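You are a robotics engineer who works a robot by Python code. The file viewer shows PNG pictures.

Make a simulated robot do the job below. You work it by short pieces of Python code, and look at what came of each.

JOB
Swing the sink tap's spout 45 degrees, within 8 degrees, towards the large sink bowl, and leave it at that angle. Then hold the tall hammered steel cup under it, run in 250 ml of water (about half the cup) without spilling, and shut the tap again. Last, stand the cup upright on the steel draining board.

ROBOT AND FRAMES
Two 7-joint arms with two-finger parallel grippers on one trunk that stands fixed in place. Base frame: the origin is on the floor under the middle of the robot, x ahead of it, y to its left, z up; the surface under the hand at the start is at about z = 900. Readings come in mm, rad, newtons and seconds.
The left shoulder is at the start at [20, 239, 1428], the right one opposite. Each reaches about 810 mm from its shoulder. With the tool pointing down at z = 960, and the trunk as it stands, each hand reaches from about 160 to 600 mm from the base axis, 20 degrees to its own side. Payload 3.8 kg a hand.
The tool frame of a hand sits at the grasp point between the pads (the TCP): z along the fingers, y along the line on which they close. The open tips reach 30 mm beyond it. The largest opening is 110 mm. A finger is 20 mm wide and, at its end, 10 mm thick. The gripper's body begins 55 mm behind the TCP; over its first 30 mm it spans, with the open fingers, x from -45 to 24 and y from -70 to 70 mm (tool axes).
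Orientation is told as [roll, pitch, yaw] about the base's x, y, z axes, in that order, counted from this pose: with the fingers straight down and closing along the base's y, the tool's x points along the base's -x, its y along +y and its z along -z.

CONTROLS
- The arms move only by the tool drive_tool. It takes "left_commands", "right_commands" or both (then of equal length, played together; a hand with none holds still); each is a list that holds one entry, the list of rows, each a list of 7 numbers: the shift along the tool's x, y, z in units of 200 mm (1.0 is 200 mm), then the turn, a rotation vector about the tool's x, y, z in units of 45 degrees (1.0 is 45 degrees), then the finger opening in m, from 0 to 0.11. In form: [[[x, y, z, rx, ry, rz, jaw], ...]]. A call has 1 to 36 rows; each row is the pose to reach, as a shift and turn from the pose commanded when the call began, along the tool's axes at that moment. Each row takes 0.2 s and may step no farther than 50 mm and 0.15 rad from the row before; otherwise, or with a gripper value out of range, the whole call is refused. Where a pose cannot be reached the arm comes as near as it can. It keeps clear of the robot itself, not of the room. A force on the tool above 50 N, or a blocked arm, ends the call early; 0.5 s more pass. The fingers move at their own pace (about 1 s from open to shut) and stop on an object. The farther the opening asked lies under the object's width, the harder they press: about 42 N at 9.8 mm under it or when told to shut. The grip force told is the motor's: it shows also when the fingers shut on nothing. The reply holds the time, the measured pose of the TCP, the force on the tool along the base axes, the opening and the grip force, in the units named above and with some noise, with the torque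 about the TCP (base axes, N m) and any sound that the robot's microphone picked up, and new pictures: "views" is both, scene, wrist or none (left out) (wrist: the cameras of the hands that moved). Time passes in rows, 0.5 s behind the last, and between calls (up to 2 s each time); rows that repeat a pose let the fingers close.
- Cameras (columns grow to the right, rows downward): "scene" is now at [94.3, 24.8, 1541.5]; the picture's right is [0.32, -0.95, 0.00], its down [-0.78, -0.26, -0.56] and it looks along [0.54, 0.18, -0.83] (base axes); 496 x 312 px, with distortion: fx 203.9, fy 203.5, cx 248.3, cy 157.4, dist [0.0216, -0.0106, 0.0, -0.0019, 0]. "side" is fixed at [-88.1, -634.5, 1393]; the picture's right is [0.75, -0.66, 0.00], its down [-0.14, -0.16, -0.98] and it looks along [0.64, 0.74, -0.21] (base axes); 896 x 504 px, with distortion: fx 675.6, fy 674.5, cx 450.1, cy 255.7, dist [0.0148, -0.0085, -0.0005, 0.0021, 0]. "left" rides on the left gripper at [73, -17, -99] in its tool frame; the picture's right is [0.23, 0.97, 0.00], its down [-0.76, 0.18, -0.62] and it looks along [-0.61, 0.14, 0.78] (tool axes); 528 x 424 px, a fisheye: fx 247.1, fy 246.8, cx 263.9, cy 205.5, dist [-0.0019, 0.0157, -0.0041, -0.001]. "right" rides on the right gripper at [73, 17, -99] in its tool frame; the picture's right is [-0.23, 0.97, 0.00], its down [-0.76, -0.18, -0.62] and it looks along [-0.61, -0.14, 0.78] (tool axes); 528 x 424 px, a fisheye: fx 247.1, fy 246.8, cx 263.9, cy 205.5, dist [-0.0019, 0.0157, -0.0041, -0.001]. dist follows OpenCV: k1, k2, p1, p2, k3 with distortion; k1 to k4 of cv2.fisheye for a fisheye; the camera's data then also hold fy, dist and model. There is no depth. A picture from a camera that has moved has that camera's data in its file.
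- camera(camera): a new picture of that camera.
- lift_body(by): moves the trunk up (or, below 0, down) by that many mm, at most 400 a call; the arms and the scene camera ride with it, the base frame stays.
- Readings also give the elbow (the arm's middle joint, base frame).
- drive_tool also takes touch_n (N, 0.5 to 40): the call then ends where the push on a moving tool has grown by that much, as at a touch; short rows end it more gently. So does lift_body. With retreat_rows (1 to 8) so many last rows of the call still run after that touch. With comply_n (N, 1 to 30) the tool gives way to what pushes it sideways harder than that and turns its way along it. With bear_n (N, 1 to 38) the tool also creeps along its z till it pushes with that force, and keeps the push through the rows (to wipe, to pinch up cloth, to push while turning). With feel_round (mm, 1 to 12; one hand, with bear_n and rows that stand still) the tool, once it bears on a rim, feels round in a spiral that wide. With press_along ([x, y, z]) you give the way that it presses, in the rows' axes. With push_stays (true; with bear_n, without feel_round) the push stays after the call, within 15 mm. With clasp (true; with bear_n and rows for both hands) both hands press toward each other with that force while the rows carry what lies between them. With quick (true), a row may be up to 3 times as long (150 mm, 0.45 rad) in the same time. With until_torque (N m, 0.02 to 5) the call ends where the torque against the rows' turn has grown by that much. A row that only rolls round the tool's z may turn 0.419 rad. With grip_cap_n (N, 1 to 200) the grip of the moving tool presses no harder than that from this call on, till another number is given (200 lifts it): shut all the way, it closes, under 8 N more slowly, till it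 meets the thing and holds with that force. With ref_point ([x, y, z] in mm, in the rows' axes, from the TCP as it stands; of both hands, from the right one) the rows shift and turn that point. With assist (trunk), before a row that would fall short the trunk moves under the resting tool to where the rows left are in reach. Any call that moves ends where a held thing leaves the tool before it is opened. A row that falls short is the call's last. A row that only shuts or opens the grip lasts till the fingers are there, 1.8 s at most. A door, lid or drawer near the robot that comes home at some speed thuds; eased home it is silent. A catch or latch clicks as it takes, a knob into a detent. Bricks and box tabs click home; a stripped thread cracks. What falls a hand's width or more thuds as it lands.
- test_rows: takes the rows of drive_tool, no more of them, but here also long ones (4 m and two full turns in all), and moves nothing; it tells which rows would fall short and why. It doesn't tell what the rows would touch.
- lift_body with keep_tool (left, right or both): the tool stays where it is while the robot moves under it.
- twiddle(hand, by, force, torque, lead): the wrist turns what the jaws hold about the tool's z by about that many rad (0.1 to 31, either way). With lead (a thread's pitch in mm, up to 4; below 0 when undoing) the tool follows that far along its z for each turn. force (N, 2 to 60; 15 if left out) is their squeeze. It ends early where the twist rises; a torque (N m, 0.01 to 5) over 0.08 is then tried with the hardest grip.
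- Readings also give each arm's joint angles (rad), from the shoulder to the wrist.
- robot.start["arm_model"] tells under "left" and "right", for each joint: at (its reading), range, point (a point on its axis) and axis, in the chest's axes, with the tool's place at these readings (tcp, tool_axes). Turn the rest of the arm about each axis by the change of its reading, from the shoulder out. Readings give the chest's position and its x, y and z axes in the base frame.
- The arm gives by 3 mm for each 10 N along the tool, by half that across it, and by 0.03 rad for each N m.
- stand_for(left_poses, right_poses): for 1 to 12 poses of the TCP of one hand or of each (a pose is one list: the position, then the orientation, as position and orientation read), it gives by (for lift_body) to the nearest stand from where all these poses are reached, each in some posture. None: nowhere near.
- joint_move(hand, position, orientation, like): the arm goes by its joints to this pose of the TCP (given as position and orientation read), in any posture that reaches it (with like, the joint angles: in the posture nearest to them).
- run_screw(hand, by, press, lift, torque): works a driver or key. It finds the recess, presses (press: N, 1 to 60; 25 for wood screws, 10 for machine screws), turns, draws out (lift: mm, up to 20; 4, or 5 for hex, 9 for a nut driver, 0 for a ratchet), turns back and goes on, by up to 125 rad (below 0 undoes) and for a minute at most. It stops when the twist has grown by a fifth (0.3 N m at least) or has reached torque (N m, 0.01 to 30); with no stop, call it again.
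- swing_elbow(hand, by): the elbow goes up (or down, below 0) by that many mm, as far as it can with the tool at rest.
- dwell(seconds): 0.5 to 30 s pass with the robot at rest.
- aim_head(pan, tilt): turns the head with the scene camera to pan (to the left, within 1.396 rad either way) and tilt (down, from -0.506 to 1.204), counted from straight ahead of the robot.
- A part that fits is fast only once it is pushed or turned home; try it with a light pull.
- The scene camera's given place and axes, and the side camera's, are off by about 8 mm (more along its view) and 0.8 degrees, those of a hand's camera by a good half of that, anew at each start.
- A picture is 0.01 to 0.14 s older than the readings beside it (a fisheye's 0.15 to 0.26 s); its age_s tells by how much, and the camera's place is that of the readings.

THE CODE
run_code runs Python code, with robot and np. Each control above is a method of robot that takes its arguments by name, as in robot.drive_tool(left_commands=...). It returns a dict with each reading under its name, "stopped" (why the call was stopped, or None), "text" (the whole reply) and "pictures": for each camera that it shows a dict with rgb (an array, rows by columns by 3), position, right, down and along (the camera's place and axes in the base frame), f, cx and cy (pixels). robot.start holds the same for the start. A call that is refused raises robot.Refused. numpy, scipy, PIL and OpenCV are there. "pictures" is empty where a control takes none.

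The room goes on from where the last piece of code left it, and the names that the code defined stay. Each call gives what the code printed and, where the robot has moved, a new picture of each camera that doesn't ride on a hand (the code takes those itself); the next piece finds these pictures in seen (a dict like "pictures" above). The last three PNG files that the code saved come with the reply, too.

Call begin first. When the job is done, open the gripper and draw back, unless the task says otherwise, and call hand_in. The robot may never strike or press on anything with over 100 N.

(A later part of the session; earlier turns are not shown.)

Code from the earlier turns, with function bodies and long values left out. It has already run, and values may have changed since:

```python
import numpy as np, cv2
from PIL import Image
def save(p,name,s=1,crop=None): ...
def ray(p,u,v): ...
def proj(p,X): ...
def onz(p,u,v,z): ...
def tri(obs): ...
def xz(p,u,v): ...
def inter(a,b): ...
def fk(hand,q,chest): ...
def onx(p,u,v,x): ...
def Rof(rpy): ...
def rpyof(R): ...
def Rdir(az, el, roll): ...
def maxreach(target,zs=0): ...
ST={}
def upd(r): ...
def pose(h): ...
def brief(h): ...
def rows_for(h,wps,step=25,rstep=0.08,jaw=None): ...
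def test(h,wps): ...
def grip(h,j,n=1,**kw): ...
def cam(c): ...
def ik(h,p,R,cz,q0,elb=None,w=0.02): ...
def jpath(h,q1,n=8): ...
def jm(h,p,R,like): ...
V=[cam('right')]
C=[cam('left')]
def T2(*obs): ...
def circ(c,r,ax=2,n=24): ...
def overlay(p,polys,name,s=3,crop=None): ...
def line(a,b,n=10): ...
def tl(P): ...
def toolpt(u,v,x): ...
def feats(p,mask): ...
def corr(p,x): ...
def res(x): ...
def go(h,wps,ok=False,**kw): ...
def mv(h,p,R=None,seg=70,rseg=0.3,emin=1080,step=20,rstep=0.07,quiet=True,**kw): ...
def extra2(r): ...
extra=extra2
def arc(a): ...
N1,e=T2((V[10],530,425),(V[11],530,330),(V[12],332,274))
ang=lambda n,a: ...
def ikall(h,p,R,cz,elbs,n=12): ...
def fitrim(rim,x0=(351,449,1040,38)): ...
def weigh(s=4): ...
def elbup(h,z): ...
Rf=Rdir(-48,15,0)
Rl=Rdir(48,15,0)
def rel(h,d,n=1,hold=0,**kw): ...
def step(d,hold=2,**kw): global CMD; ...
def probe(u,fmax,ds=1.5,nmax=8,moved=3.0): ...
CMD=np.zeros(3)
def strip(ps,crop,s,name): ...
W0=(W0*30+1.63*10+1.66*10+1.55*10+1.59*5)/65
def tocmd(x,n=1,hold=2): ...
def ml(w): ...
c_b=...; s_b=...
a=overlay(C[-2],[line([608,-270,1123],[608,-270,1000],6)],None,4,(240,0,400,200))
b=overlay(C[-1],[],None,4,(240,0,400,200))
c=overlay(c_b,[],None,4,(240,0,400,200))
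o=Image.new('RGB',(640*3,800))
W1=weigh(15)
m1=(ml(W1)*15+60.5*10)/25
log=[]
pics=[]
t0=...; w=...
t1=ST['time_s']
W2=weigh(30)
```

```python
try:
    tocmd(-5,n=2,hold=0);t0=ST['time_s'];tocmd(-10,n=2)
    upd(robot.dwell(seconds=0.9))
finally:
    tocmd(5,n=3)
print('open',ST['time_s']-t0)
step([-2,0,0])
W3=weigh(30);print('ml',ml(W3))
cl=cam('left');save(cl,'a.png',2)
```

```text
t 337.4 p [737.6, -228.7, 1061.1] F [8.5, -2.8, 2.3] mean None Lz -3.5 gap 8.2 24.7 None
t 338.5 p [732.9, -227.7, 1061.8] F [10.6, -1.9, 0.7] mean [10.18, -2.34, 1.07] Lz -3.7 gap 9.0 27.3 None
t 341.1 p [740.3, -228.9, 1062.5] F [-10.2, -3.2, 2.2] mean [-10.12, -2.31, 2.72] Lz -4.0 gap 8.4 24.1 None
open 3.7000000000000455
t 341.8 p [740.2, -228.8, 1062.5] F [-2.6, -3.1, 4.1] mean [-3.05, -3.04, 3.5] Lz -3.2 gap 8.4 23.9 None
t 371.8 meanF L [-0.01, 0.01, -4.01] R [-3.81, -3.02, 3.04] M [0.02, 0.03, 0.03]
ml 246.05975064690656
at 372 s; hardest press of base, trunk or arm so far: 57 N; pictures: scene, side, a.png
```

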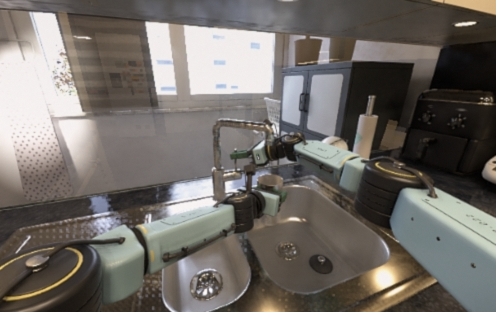

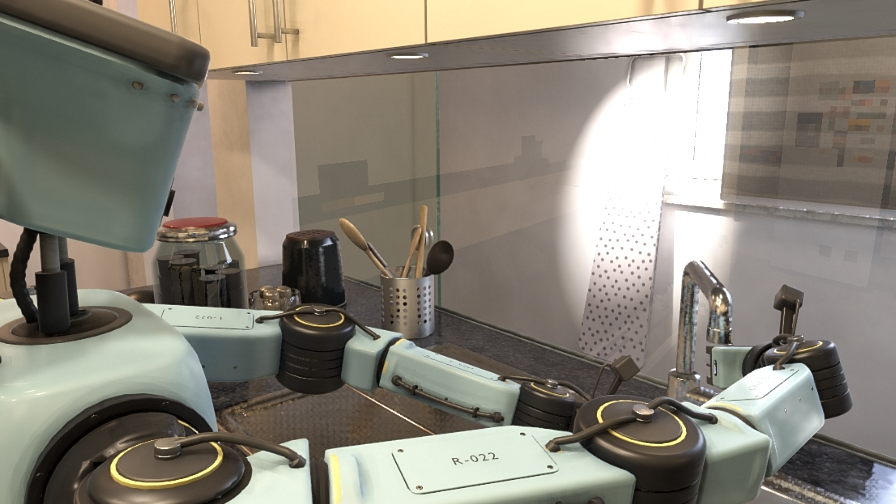

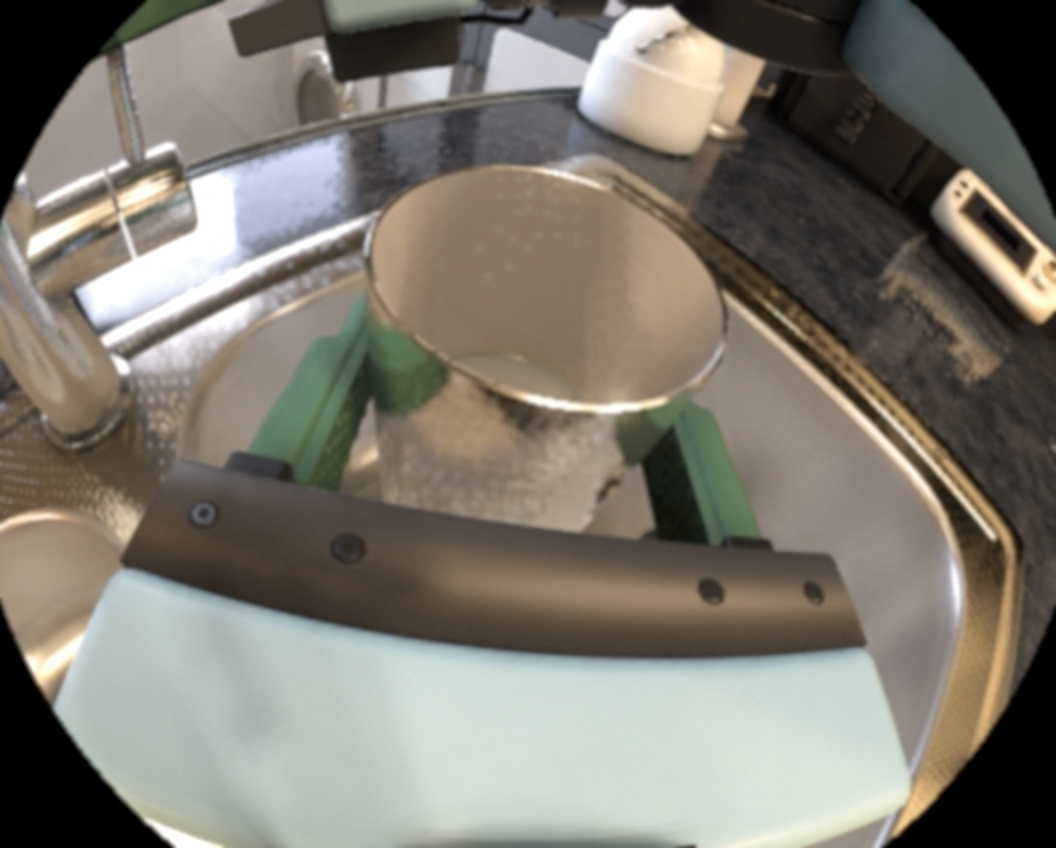

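```python
pT,RT=pose('left');fw=np.r_[RT[:2,2]/np.linalg.norm(RT[:2,2]),0];cc=pT+4*fw
o,d=ray(cl,520/2,358/2);ts=np.linspace(110,250,1400);P=o+ts[:,None]*d;i=np.argmin(abs(np.linalg.norm(P[:,:2]-cc[:2],axis=1)-35)+1e3*(((P-cc)@fw)<0))
hgt=P[i,2]-(pT[2]-95.5);print('level above base',hgt,'ml approx',np.pi*3.4**2*(hgt-2)/10)
for i in range(4):
    r=step([1,0,0])
    if r['right_mean force'][0]<-12: break
step([-1.5,0,0])
grip('right',0.03,n=3)
V.append(cam('right'));save(V[-1],'a.png',2)
c2=cam('left');strip([cl,c2],(10,0,120,160),4,'b.png')
```

```text
level above base 68.07924641675606 ml approx 239.97875081286082
t 372.5 p [740.3, -228.8, 1062.5] F [-8.0, -2.6, 2.1] mean [-7.57, -2.66, 2.72] Lz -4.0 gap 8.4 23.9 None
t 373.2 p [740.3, -228.8, 1062.5] F [-10.9, -1.9, 2.0] mean [-11.18, -2.25, 2.2] Lz -3.8 gap 8.4 24.4 None
t 373.9 p [740.3, -228.8, 1062.5] F [-12.9, -2.4, 1.5] mean [-13.59, -2.48, 1.5] Lz -2.9 gap 8.4 23.7 None
t 374.6 p [740.3, -228.8, 1062.5] F [-10.0, -1.7, 1.5] mean [-9.38, -2.7, 2.21] Lz -3.9 gap 8.4 24.2 None
right t 376.4 p [ 740.6 -228.9 1062.1] az/el [48.8 15.1] x [0.17 0.2  0.97] F [-0.9, -0.1, -0.2] M [0.01, -0.04, -0.02] gap 30.2 gf 0.1 elb [319.4, -355.0, 1117.0] q [1.496, 0.464, -1.435, 0.534, -0.478, 0.82, -1.326] chest 1133.7 STOP None
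at 376 s; hardest press of base, trunk or arm so far: 57 N; pictures: scene, side, a.png, b.png
```

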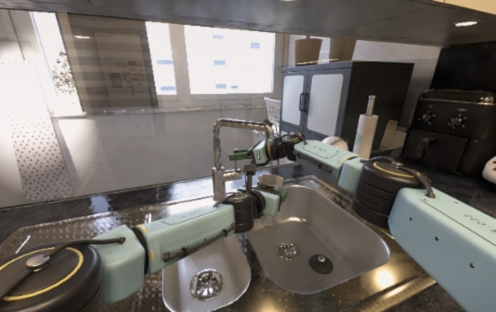

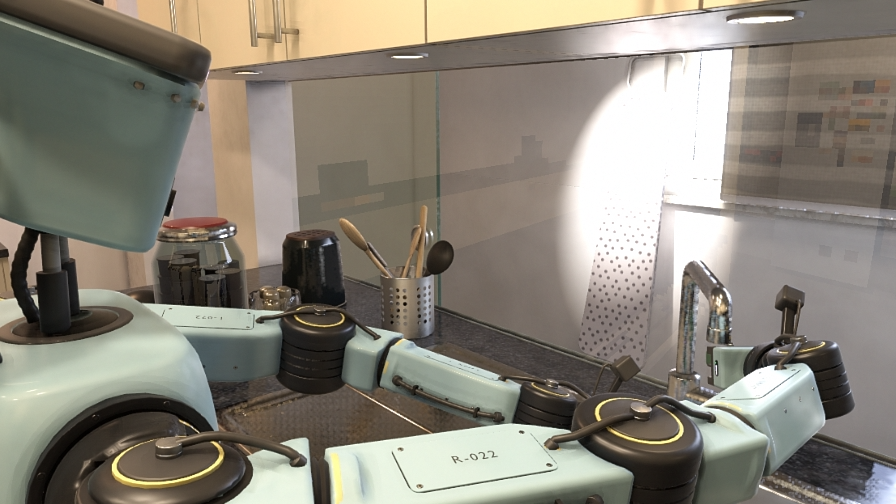

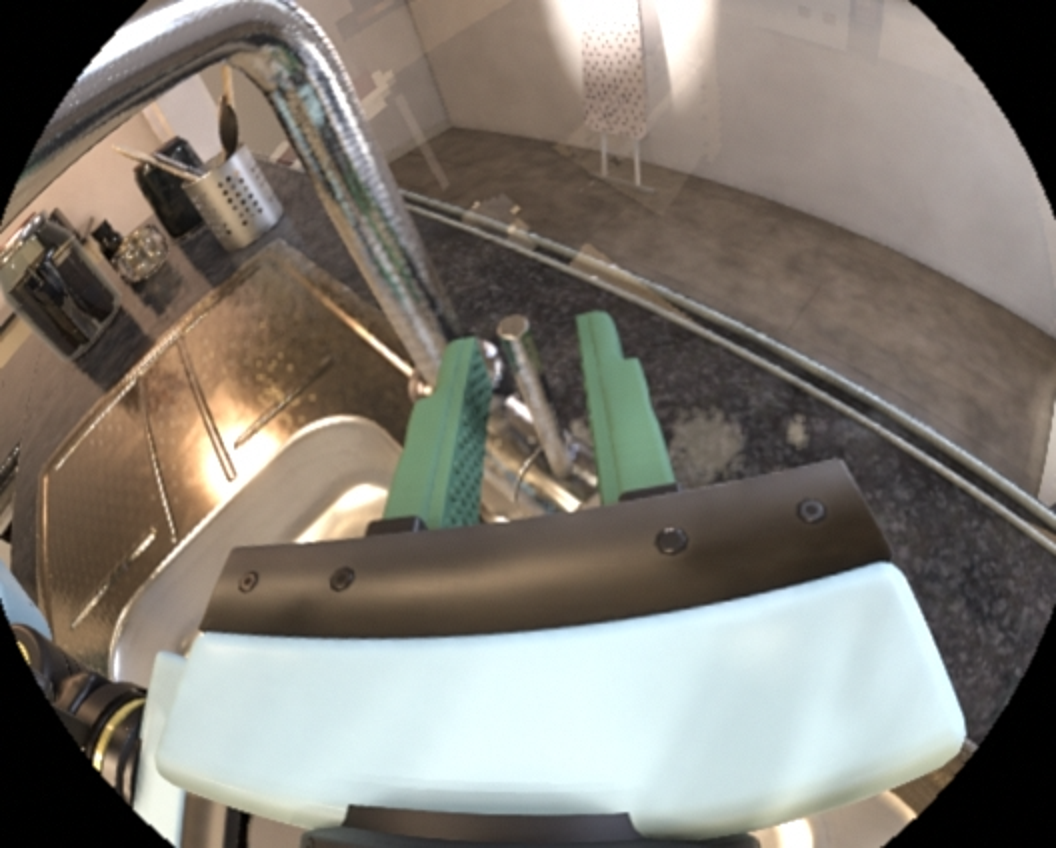

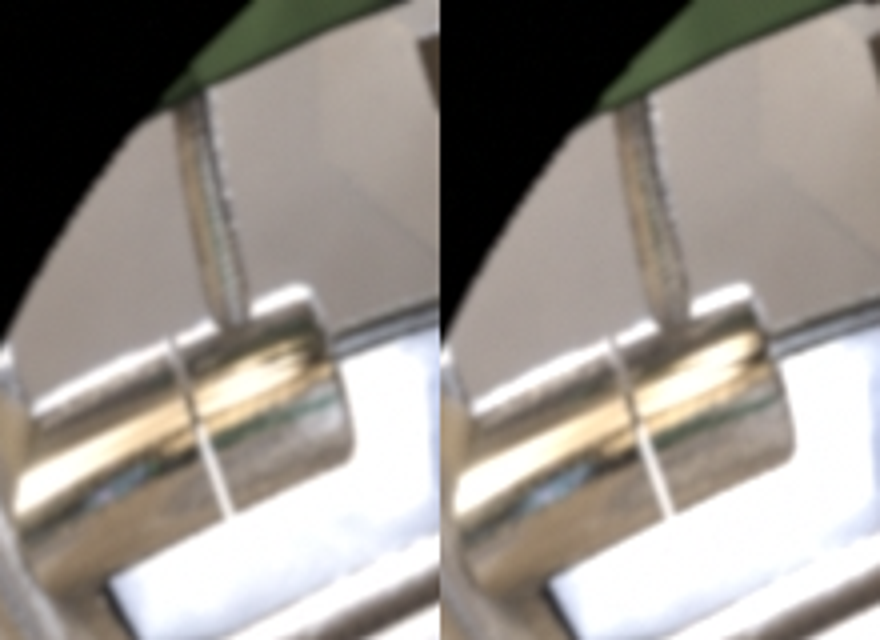

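```python
p,R=pose('right')
mv('right',p-35*R[:,2],Rl,emin=1060,step=10,touch_n=5)
mv('right',[670,-335,1095],Rdir(47,15,0),emin=1080,seg=50)
mv('right',[570,-410,1130],Rdir(45,10,0),emin=1090,seg=50)
W4=weigh(20);print('ml',ml(W4))
save(cam('right'),'a.png',2)
for nm,uv in dict(r1a=(232,266),r1b=(528,308),r2a=(335,347),r2b=(500,377),s1=(260,97),s2=(257,250),o1=(582,128),o2=(487,468),front=(400,62),cor=(643,90)).items(): print(nm,onz(C[0],uv[0]/2,uv[1]/2,903))
```

```text
right t 378.3 p [ 721.6 -252.5 1069. ] az/el [47.2 14.8] x [0.17 0.19 0.97] F [-0.7, -0.2, 0.5] M [0.0, 0.0, -0.02] gap 30.2 gf 0.1 elb [295.9, -408.3, 1116.9] q [1.499, 0.632, -1.457, 0.796, -0.506, 0.71, -1.25] chest 1133.7 STOP None
   [702.9, -279.7, 1077.8] elb [278.1, -433.2, 1121.9] F [0.7, 0.2, -0.1]
   [689.0, -307.9, 1087.4] elb [266.7, -449.9, 1124.4] F [0.2, 0.1, 0.4]
right t 381.1 p [ 668.9 -334.7 1094.4] az/el [47.2 14.8] x [0.17 0.19 0.97] F [0.2, -1.0, 0.8] M [0.01, 0.01, 0.03] gap 30.2 gf 0.0 elb [246.7, -470.3, 1126.5] q [1.522, 0.894, -1.44, 1.005, -0.52, 0.778, -1.203] chest 1133.7 STOP None
   [635.4, -359.1, 1107.0] elb [205.5, -502.1, 1127.9] F [0.5, 0.7, 0.4]
   [602.4, -385.8, 1117.4] elb [171.8, -522.3, 1128.2] F [0.3, 0.0, -0.2]
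right t 384.2 p [ 571.4 -409.2 1129.7] az/el [45.2 10.1] x [0.13 0.12 0.98] F [0.3, -0.3, 0.9] M [0.04, -0.02, -0.01] gap 30.2 gf 0.1 elb [141.5, -535.4, 1129.2] q [1.473, 1.276, -1.347, 1.37, -0.449, 0.757, -1.19] chest 1133.7 STOP None
t 404.2 meanF L [-0.04, -0.07, -4.03] R [0.06, 0.06, 0.01] M [0.03, 0.03, 0.01]
ml 248.0984866305967
r1a [510.658  44.114 903.   ]
r1b [502.12  363.327 903.   ]
r2a [590.855 167.493 903.   ]
r2b [590.444 352.89  903.   ]
s1 [332.235  74.761 903.   ]
s2 [488.598  76.222 903.   ]
o1 [318.455 367.348 903.   ]
o2 [731.379 363.959 903.   ]
front [291.211 203.798 903.   ]
cor [270.068 408.306 903.   ]
at 404 s; hardest press of base, trunk or arm so far: 57 N; pictures: scene, side, a.png
```

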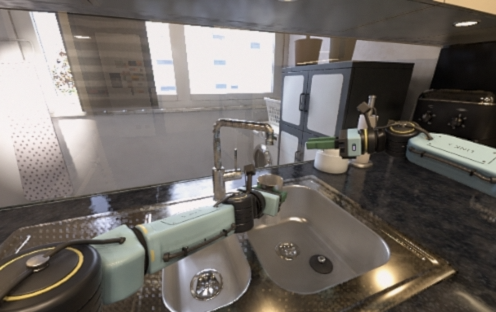

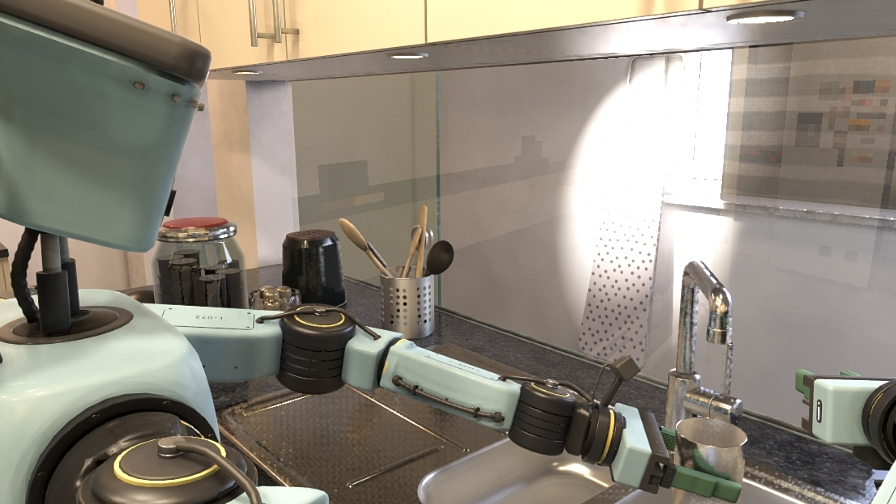

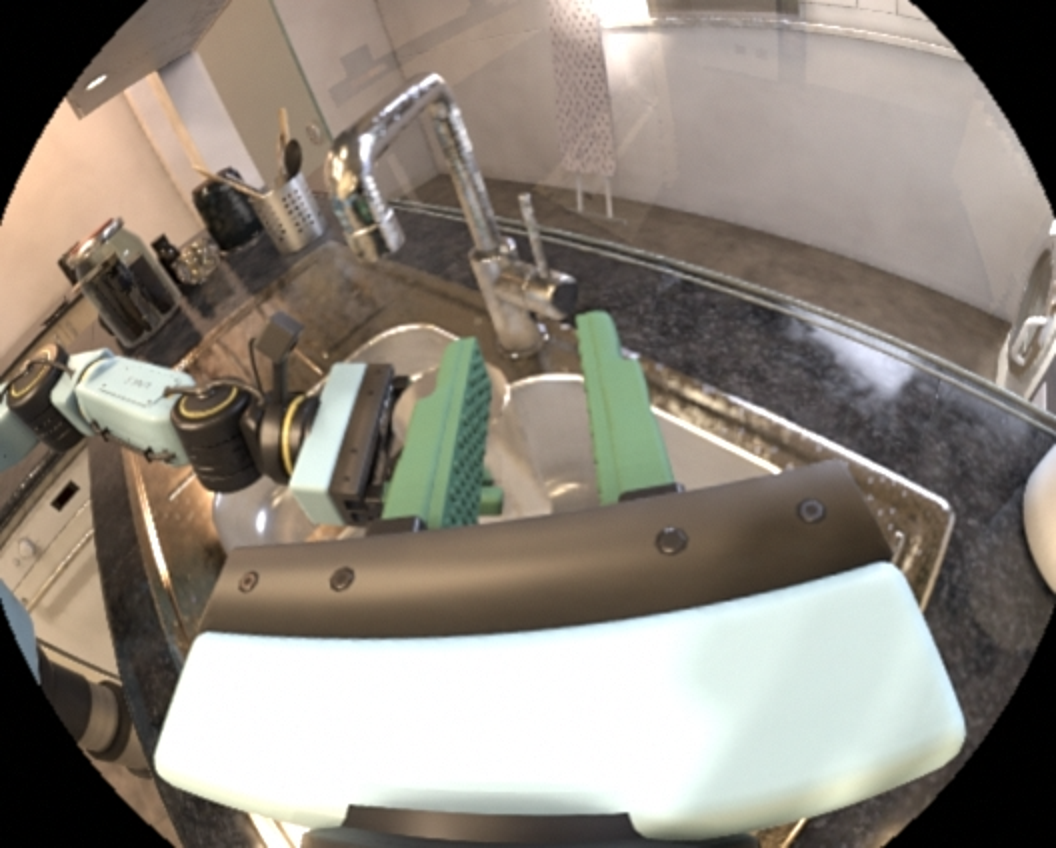

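```python
p,R=pose('left')
mv('left',p+[0,0,52],Rf,emin=1050,step=8)
mv('left',[560,-120,1045],Rdir(-44,15,0),emin=1090,step=10,rstep=0.04)
mv('left',[535,20,1055],Rdir(-38,15,0),emin=1110,step=10,rstep=0.04)
for by in(100,100):
    r=upd(robot.lift_body(by=by,keep_tool='both'));brief('left');brief('right');extra(r);assert not r['stopped']
cz=ST['chest position'][2]
for az in(-10,-25,-35):
    print(az);ikall('left',[421,215,995],Rdir(az,15,0),cz,(1130,1180),n=3)
r=upd(robot.aim_head(pan=0.4,tilt=0.8))
```

```text
left t 406.0 p [ 595.8 -271.7 1033.4] az/el [-47.8  15.1] x [ 0.18 -0.19  0.97] F [0.1, 0.2, -4.3] M [0.02, -0.04, 0.0] gap 74.2 gf 25.8 elb [320.7, 117.6, 1134.2] q [1.59, -0.297, -1.831, 0.846, 0.49, -0.291, -1.805] chest 1133.7 STOP None
   [584.5, -219.5, 1037.3] elb [339.0, 183.9, 1133.8] F [-1.1, 0.6, -4.4]
   [570.8, -171.6, 1040.9] elb [345.7, 236.3, 1135.4] F [0.1, 0.8, -3.4]
left t 410.8 p [ 561.4 -118.7 1045.6] az/el [-43.9  15. ] x [ 0.19 -0.18  0.97] F [-0.1, -0.6, -3.5] M [0.04, 0.06, -0.02] gap 74.2 gf 25.6 elb [340.2, 290.5, 1139.8] q [1.597, 0.251, -1.724, 1.621, 0.265, -0.597, -1.695] chest 1133.7 STOP None
   [552.5, -72.1, 1048.3] elb [329.6, 329.1, 1136.7] F [-0.8, 0.7, -3.3]
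   [543.3, -27.5, 1052.5] elb [313.2, 373.6, 1146.3] F [0.1, -0.1, -5.2]
left t 415.1 p [ 536.1   21.6 1053.2] az/el [-37.8  14.8] x [ 0.2  -0.16  0.97] F [-0.3, 0.2, -3.7] M [0.02, 0.03, 0.02] gap 74.2 gf 26.0 elb [296.3, 411.9, 1146.9] q [1.623, 0.658, -1.731, 1.998, 0.229, -0.675, -1.681] chest 1133.7 STOP None
left t 417.2 p [ 536.1   21.4 1052.8] az/el [-37.8  14.8] x [ 0.2  -0.16  0.97] F [-0.9, -0.4, -4.2] M [0.01, 0.03, -0.01] gap 74.2 gf 25.7 elb [290.4, 404.6, 1163.9] q [1.335, 0.637, -1.698, 1.915, -0.087, -0.642, -1.609] chest 1234.3 STOP None
right t 417.2 p [ 571.5 -408.7 1129.4] az/el [45.2 10.1] x [0.13 0.12 0.98] F [0.1, -0.6, -0.3] M [0.0, -0.02, -0.01] gap 30.2 gf 0.1 elb [143.5, -534.2, 1200.9] q [1.251, 1.26, -1.361, 1.349, -0.208, 0.7, -1.538] chest 1234.3 STOP None
left t 419.4 p [ 534.5   20.1 1054.9] az/el [-37.8  14.8] x [ 0.2  -0.16  0.97] F [-0.3, 0.6, -3.9] M [0.03, 0.0, 0.01] gap 74.2 gf 26.0 elb [270.7, 391.6, 1191.2] q [1.063, 0.581, -1.632, 1.73, -0.405, -0.548, -1.506] chest 1331.4 STOP None
right t 419.4 p [ 572.1 -409.4 1129.7] az/el [45.1 10. ] x [0.13 0.12 0.98] F [-0.1, -0.4, -0.5] M [0.01, 0.01, 0.03] gap 30.2 gf 0.1 elb [155.6, -526.3, 1257.3] q [1.021, 1.161, -1.314, 1.208, -0.031, 0.742, -1.836] chest 1331.4 STOP None
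-10
   1130 (array([ 0.227,  0.943, -1.048,  2.091, -0.761, -0.842, -1.517]), 0.0, array([  81.,  485., 1130.]), array([ 240.,  247., 1044.]))
   1180 (array([ 0.703,  1.008, -1.626,  2.091, -0.767, -1.046, -1.257]), 0.0, array([ 145.,  496., 1180.]), array([ 240.,  247., 1044.]))
   1180 (array([ 0.702,  1.008, -1.625,  2.091,  2.374,  1.046,  1.884]), 0.0, array([ 145.,  496., 1180.]), array([ 240.,  247., 1044.]))
-25
   1130 (array([ 0.036,  0.957, -0.751,  2.04 , -0.715, -0.384, -1.644]), 0.01, array([  48.,  491., 1130.]), array([ 255.,  293., 1044.]))
   1180 (array([ 0.465,  1.094, -1.302,  2.04 , -0.925, -0.592, -1.238]), 0.0, array([ 104.,  512., 1180.]), array([ 255.,  293., 1044.]))
-35
   1130 (array([-0.009,  0.953, -0.629,  1.979, -0.403, -0.105, -1.982]), 0.02, array([  41.,  491., 1130.]), array([ 271.,  320., 1044.]))
   1180 (array([ 0.363,  1.112, -1.134,  1.979, -1.165, -0.314, -1.05 ]), 0.0, array([  90.,  516., 1180.]), array([ 271.,  320., 1044.]))
at 421 s; hardest press of base, trunk or arm so far: 57 N; pictures: scene, side
```

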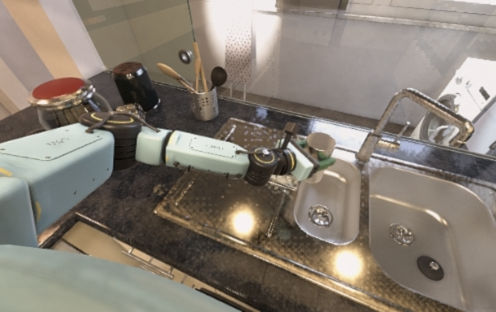

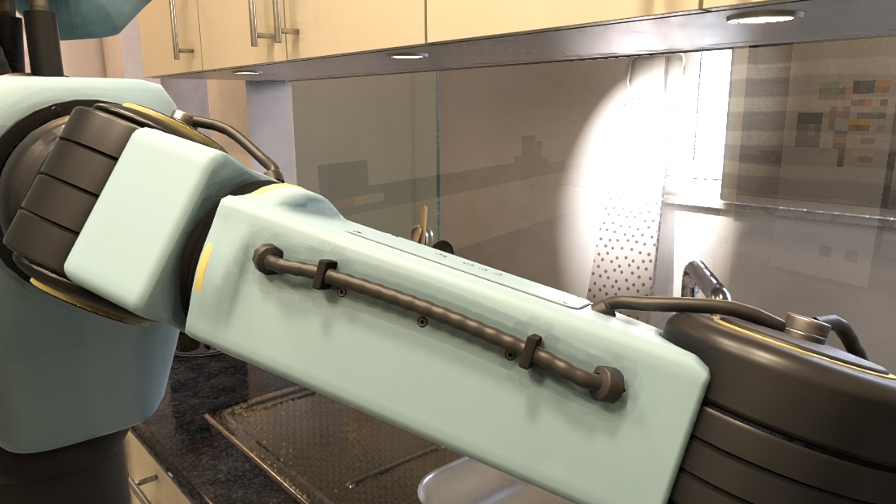

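```python
Rp=Rdir(-28,14.9,0)
mv('left',[424,215,1045],Rp,emin=1140,step=10,rstep=0.04,seg=60)
mv('left',[424,215,1015],Rp,emin=1130,step=8)
print('ml',ml(weigh(10)))
save(cam('left'),'a.png',2)
r=go('left',[([424,215,985],Rp)],step=1.5,touch_n=3,ok=True)
weigh(2);save(cam('scene'),'b.png',4,(130,90,330,270))
```

```text
[507.2, 69.0, 1051.9] elb [239.7, 433.1, 1188.3] F [0.2, 0.1, -4.6]
   [480.3, 118.5, 1049.7] elb [199.5, 473.9, 1195.2] F [-0.3, 0.2, -5.2]
   [449.9, 164.8, 1048.5] elb [161.7, 501.5, 1210.3] F [0.3, -0.3, -3.9]
left t 427.2 p [ 423.4  216.8 1044.2] az/el [-28.2  14.8] x [ 0.22 -0.12  0.97] F [0.0, -0.4, -3.7] M [-0.01, 0.02, -0.01] gap 74.2 gf 26.3 elb [119.7, 529.3, 1226.8] q [0.74, 1.197, -1.51, 2.155, -0.815, -0.585, -1.237] chest 1331.5 STOP None
left t 428.4 p [ 425.7  213.9 1015.4] az/el [-27.5  14.9] x [ 0.23 -0.12  0.97] F [0.3, 0.7, -3.1] M [0.02, 0.02, -0.01] gap 74.2 gf 26.0 elb [122.2, 518.5, 1210.2] q [0.705, 1.143, -1.536, 2.075, -0.922, -0.609, -1.157] chest 1332.8 STOP None
t 438.4 meanF L [-0.01, 0.0, -4.01] R [-0.11, 0.07, -0.04] M [0.01, 0.03, 0.0]
ml 246.05975064690656
left t 441.8 p [424.5 214.6 997.6] az/el [-27.8  14.8] x [ 0.23 -0.12  0.97] F [-0.1, 0.0, -3.9] M [0.02, 0.04, 0.02] gap 74.2 gf 26.0 elb [124.6, 515.0, 1200.7] q [0.663, 1.115, -1.525, 2.018, -1.011, -0.599, -1.087] chest 1332.8 STOP stopped in row 14 (left hand): the force on the tool changed by as much as was asked; the commanded pose now lies on the row's line, as far along as the tool got
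  >> ["stopped in row 14 (left hand): the force on the tool changed by as much as was asked; the commanded pose now lies on the row's line, as far along as the tool got"]
t 443.8 meanF L [-0.01, -0.17, -4.0] R [-0.09, 0.31, 0.18] M [-0.02, 0.02, -0.03]
at 444 s; hardest press of base, trunk or arm so far: 57 N; pictures: scene, side, a.png, b.png
```

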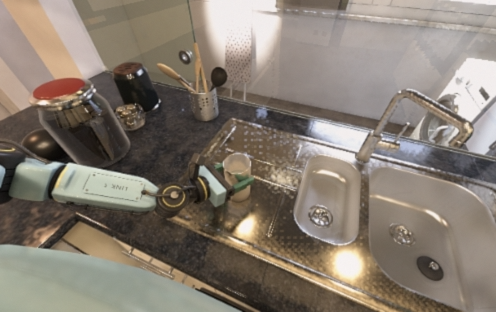

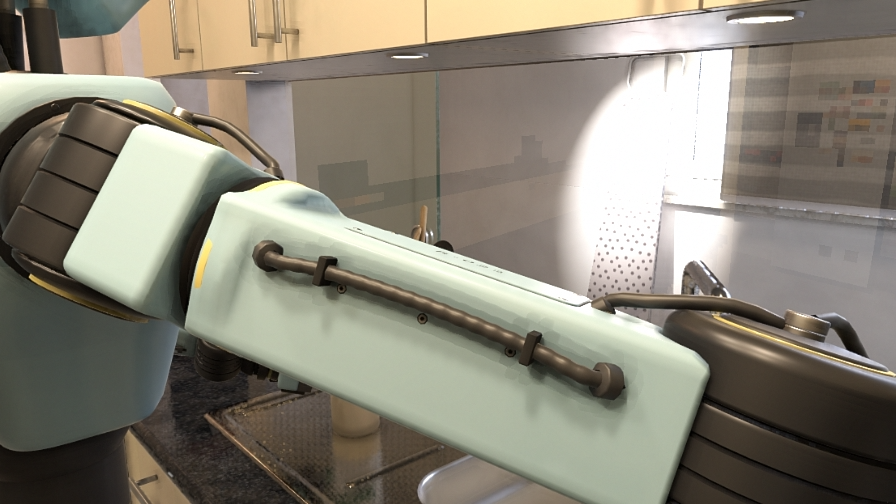

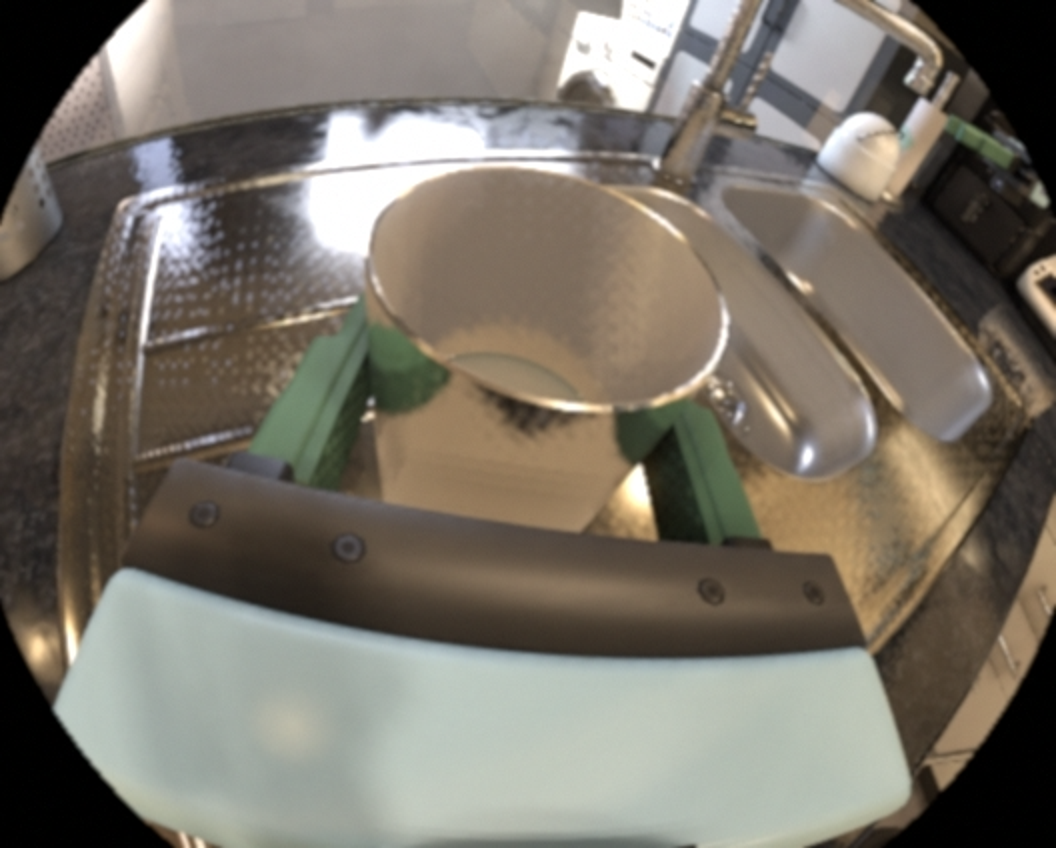

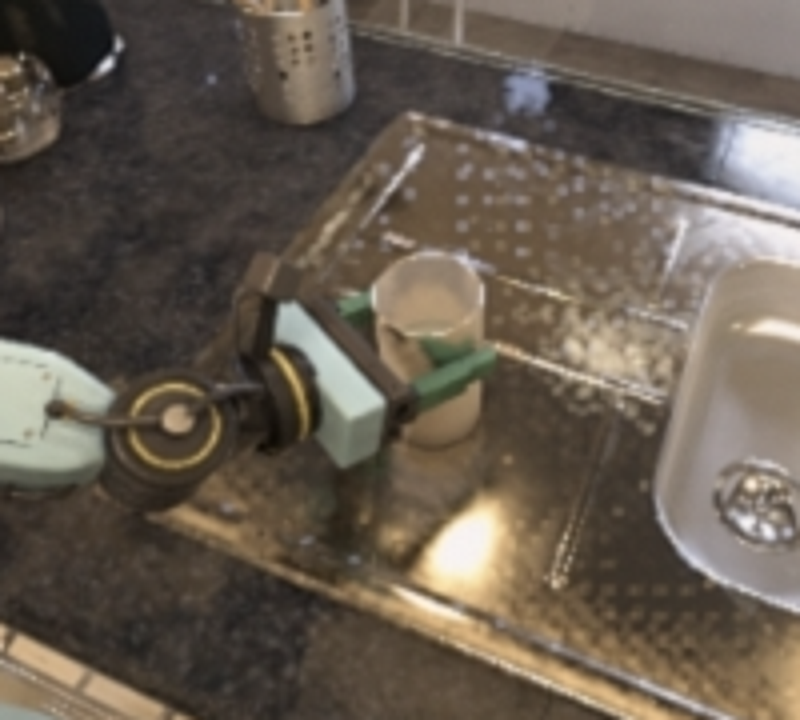

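```python
for i in range(10):
    r=rel('left',[0,0,-0.8],hold=4)
    if r['left_mean force'][2]>-0.7: break
weigh(1.5)
assert ST['left_mean force'][2]>-1.5
grip('left',0.08,n=3)
grip('left',0.11,n=3)
save(cam('left'),'a.png',2)
```

```text
t 444.8 p [424.1, 214.8, 997.6] F [-0.5, -0.2, -0.4] mean [0.09, -0.77, -1.35] Lz -0.4 gap 74.1 0.0 None
t 445.9 p [424.1, 214.5, 997.5] F [-0.4, -1.2, 2.1] mean [0.07, -1.22, 2.78] Lz 2.1 gap 74.1 0.0 None
t 447.4 meanF L [-0.07, -1.11, 2.57] R [0.11, 0.04, -0.05] M [0.13, 0.02, -0.03]
left t 448.8 p [424.2 214.9 997.6] az/el [-27.8  14.7] x [ 0.22 -0.12  0.97] F [0.5, -0.1, -1.0] M [-0.03, -0.03, 0.0] gap 80.2 gf 0.1 elb [124.8, 515.1, 1201.5] q [0.661, 1.115, -1.524, 2.018, -1.012, -0.599, -1.087] chest 1332.8 STOP None
left t 449.8 p [424.2 214.9 997.5] az/el [-27.8  14.7] x [ 0.22 -0.12  0.97] F [1.1, 0.2, 0.0] M [-0.01, 0.04, 0.02] gap 110.0 gf 0.1 elb [124.8, 515.1, 1201.5] q [0.661, 1.115, -1.524, 2.018, -1.012, -0.599, -1.087] chest 1332.8 STOP None
at 450 s; hardest press of base, trunk or arm so far: 57 N; pictures: scene, side, a.png
```

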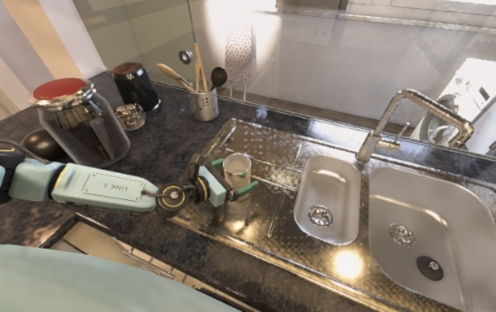

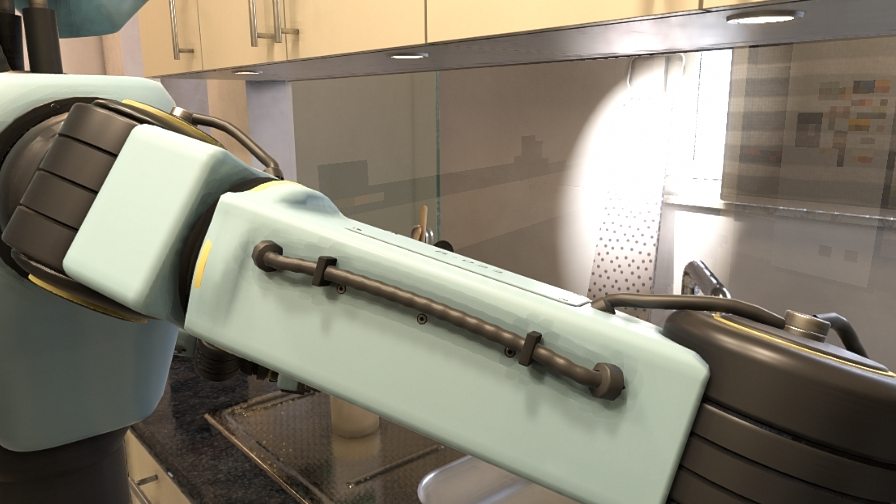

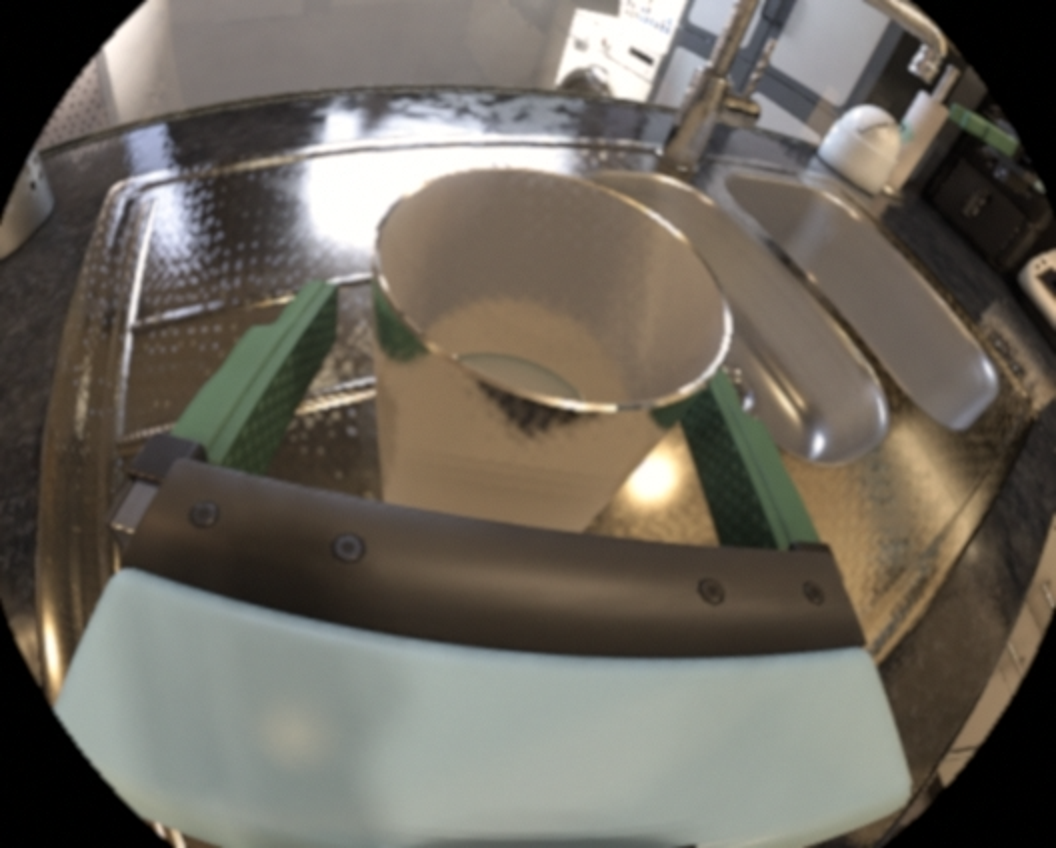

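```python
p,R=pose('left')
mv('left',p-25*R[:,2]+[0,0,25],Rp,emin=1130,step=8,touch_n=4)
mv('left',p-45*R[:,2]+[0,0,90],Rp,emin=1130,step=12)
mv('left',[420,320,1170],Rdir(-22,15,0),emin=1160)
mv('right',[470,-430,1150],Rdir(30,10,0),emin=1160)
grip('right',0.11,n=3,grip_cap_n=200)
r=upd(robot.aim_head(pan=0.05,tilt=0.7));save(r['pictures']['scene'],'a.png',3)
upd(robot.dwell(seconds=3))
fr=cam('right');save(fr,'b.png',2);save(cam('left'),'c.png',2)
print('outlet predicted',proj(fr,N1)*2,'lever predicted',proj(fr,[750.5,-217,1072.5])*2)
print(ST['text'])
```

```text
left t 451.9 p [ 403.4  226.2 1027.1] az/el [-27.9  14.7] x [ 0.22 -0.12  0.97] F [0.0, 0.2, 0.2] M [0.0, -0.02, -0.03] gap 110.0 gf 0.0 elb [104.0, 531.7, 1226.3] q [0.663, 1.225, -1.52, 2.152, -0.972, -0.611, -1.126] chest 1332.8 STOP None
   [394.0, 228.3, 1063.9] elb [93.2, 540.6, 1251.7] F [0.5, 0.0, -0.5]
left t 454.3 p [ 386.3  236.9 1097.5] az/el [-27.8  14.8] x [ 0.23 -0.12  0.97] F [-0.6, 0.1, 0.3] M [-0.01, 0.02, -0.01] gap 110.0 gf 0.1 elb [80.0, 550.1, 1273.1] q [0.745, 1.4, -1.484, 2.37, -0.756, -0.588, -1.267] chest 1332.8 STOP None
   [402.9, 278.2, 1133.8] elb [54.0, 557.9, 1303.6] F [0.5, 0.2, 0.7]
left t 456.4 p [ 419.7  321.8 1172.1] az/el [-22.   15.2] x [ 0.24 -0.1   0.96] F [-0.1, -0.3, 0.0] M [0.0, -0.02, -0.02] gap 110.0 gf 0.0 elb [32.2, 560.6, 1328.9] q [0.869, 1.628, -1.328, 2.339, -0.471, -0.377, -1.286] chest 1332.8 STOP None
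   [520.3, -420.7, 1140.0] elb [95.2, -546.8, 1283.1] F [0.4, -0.1, -0.3]
right t 458.5 p [ 469.4 -428.7 1149.6] az/el [30. 10.] x [0.15 0.09 0.98] F [0.2, -0.2, -0.3] M [-0.01, 0.01, -0.08] gap 30.2 gf 0.0 elb [46.5, -562.5, 1318.7] q [0.634, 1.574, -1.115, 1.803, 0.698, 0.387, -2.473] chest 1332.8 STOP None
right t 459.8 p [ 469.9 -428.9 1149.3] az/el [30. 10.] x [0.15 0.09 0.98] F [-0.8, 0.0, 0.0] M [0.0, 0.04, -0.02] gap 109.6 gf 0.1 elb [47.3, -558.9, 1321.3] q [0.634, 1.573, -1.115, 1.799, 0.695, 0.387, -2.47] chest 1332.8 STOP None
outlet predicted [411.609 215.538] lever predicted [483.548 185.263]
time_s: 464.0
left_position: [419.4, 320.9, 1171.3]
left_orientation: [-0.008, 1.305, 2.75]
left_contact_force: [0.3, 0.5, 1.2]
left_mean force: [0.0, -0.07, -0.11]
left_moment: [-0.01, 0.03, 0.01]
left_finger_gap: 110.0
left_grip_force: 0.1
left_joint angles: [0.869, 1.627, -1.33, 2.34, -0.475, -0.38, -1.285]
left_elbow: [34.7, 563.7, 1329.3]
right_position: [469.8, -428.9, 1149.4]
right_orientation: [0.009, 1.396, -2.609]
right_contact_force: [0.8, 0.3, -0.5]
right_mean force: [-0.07, -0.05, -0.11]
right_moment: [0.02, 0.01, -0.03]
right_finger_gap: 109.6
right_grip_force: 0.1
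right_joint angles: [0.634, 1.573, -1.115, 1.799, 0.695, 0.387, -2.47]
right_elbow: [47.3, -558.9, 1321.3]
trunk travel left (down, up): [-430.0, 140.0]
chest position: [-0.1, 1.1, 1332.8]
chest axes: [[1.0, 0.0, 0.0], [0.0, 1.0, 0.0], [0.0, 0.0, 1.0]]
head pan, tilt: [0.052, 0.7]
hardest press of base, trunk or arm so far: 57 N
stops so far: 2
at 464 s; hardest press of base, trunk or arm so far: 57 N; pictures: scene, side, a.png, b.png, c.png
```

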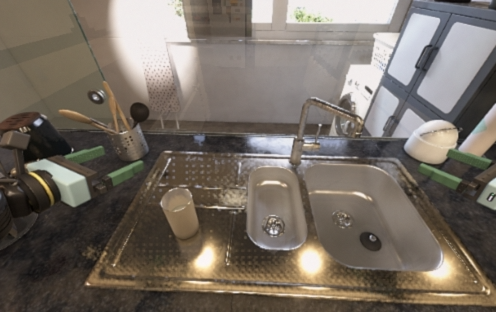

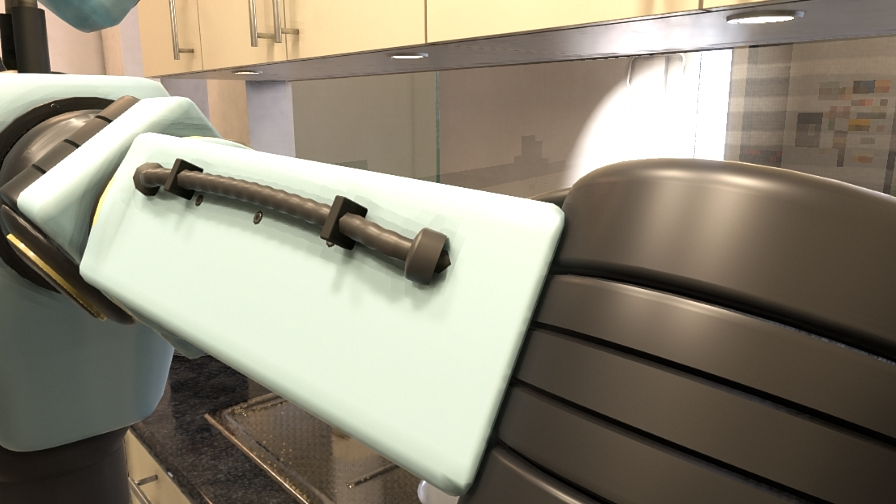

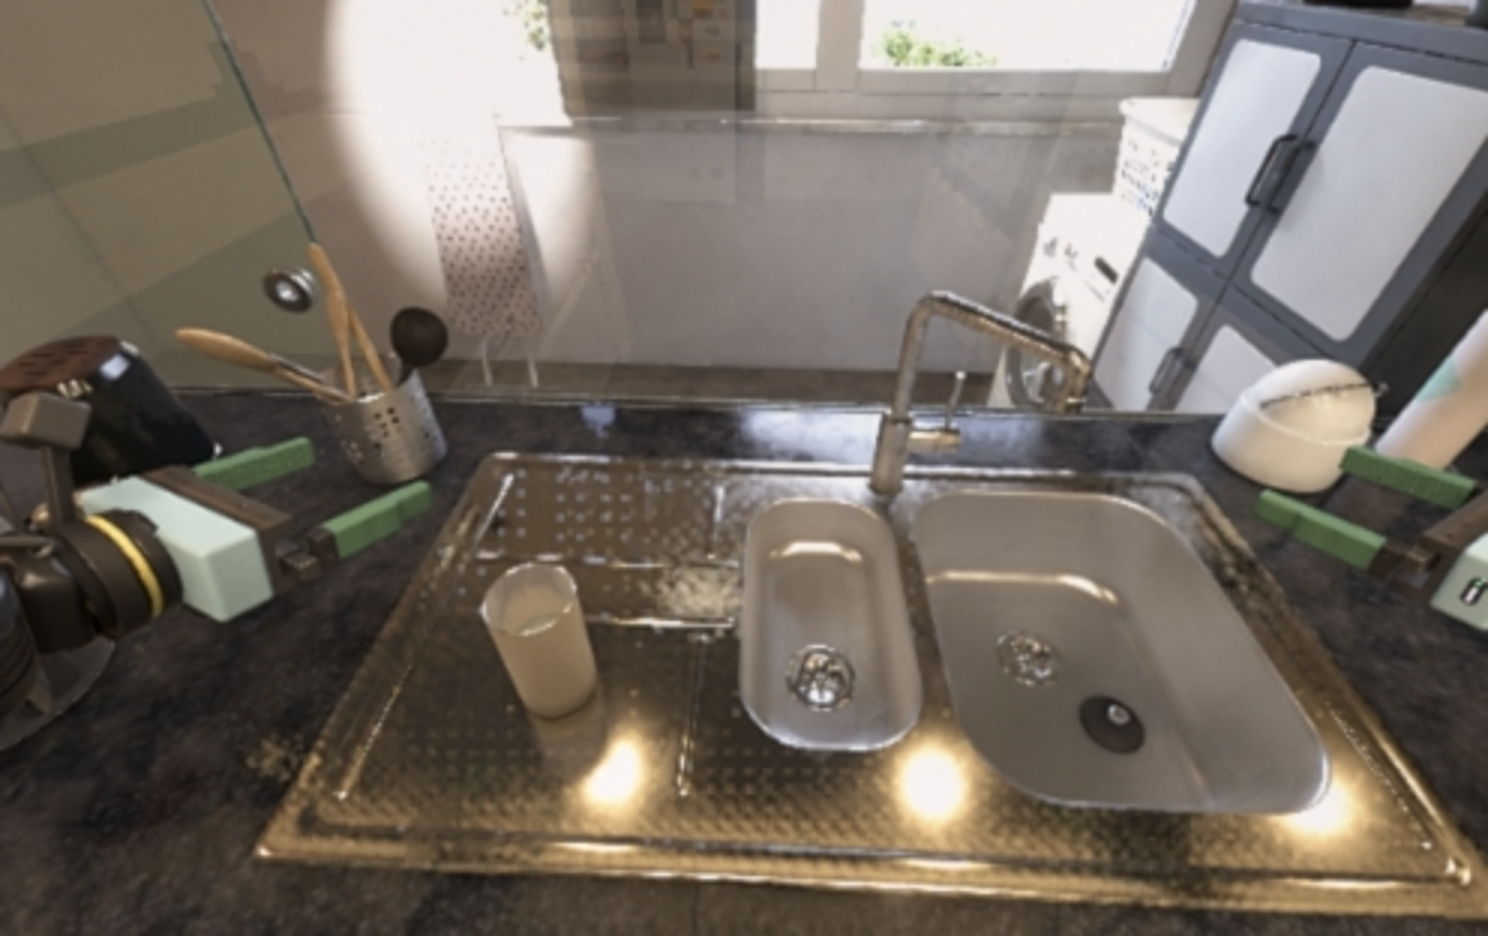

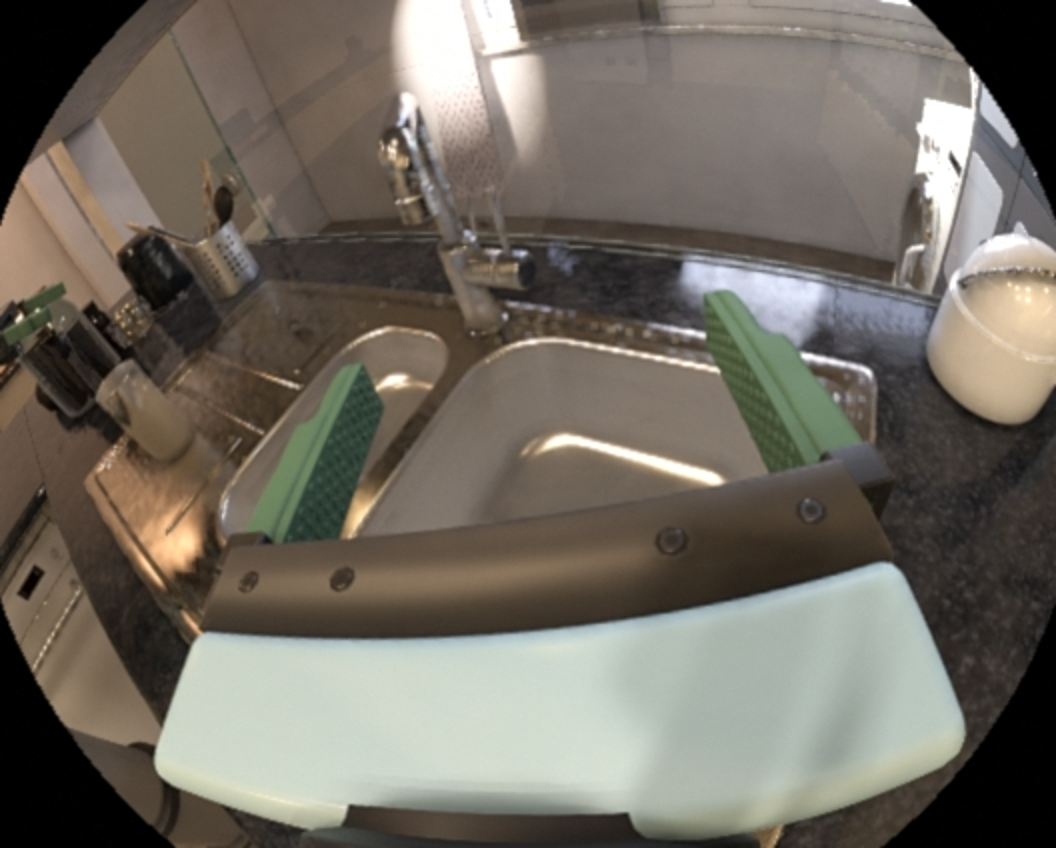

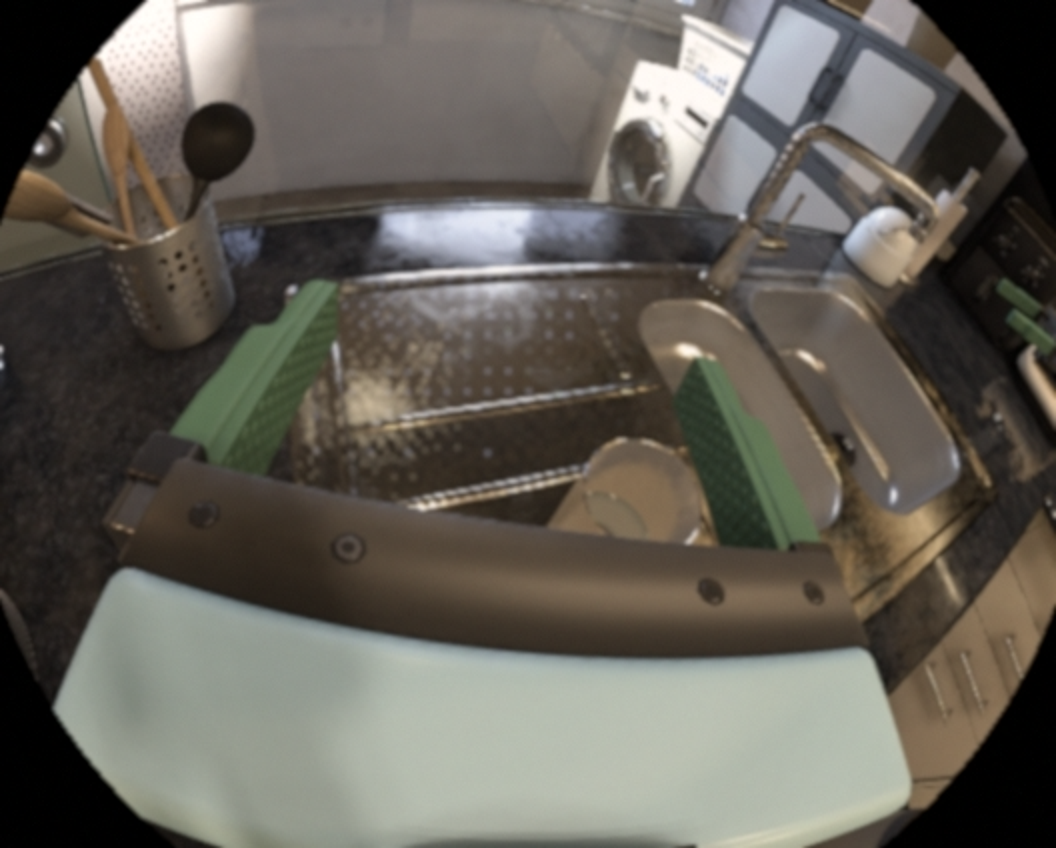

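Request:
hand_in()

```text
Handed in.
```

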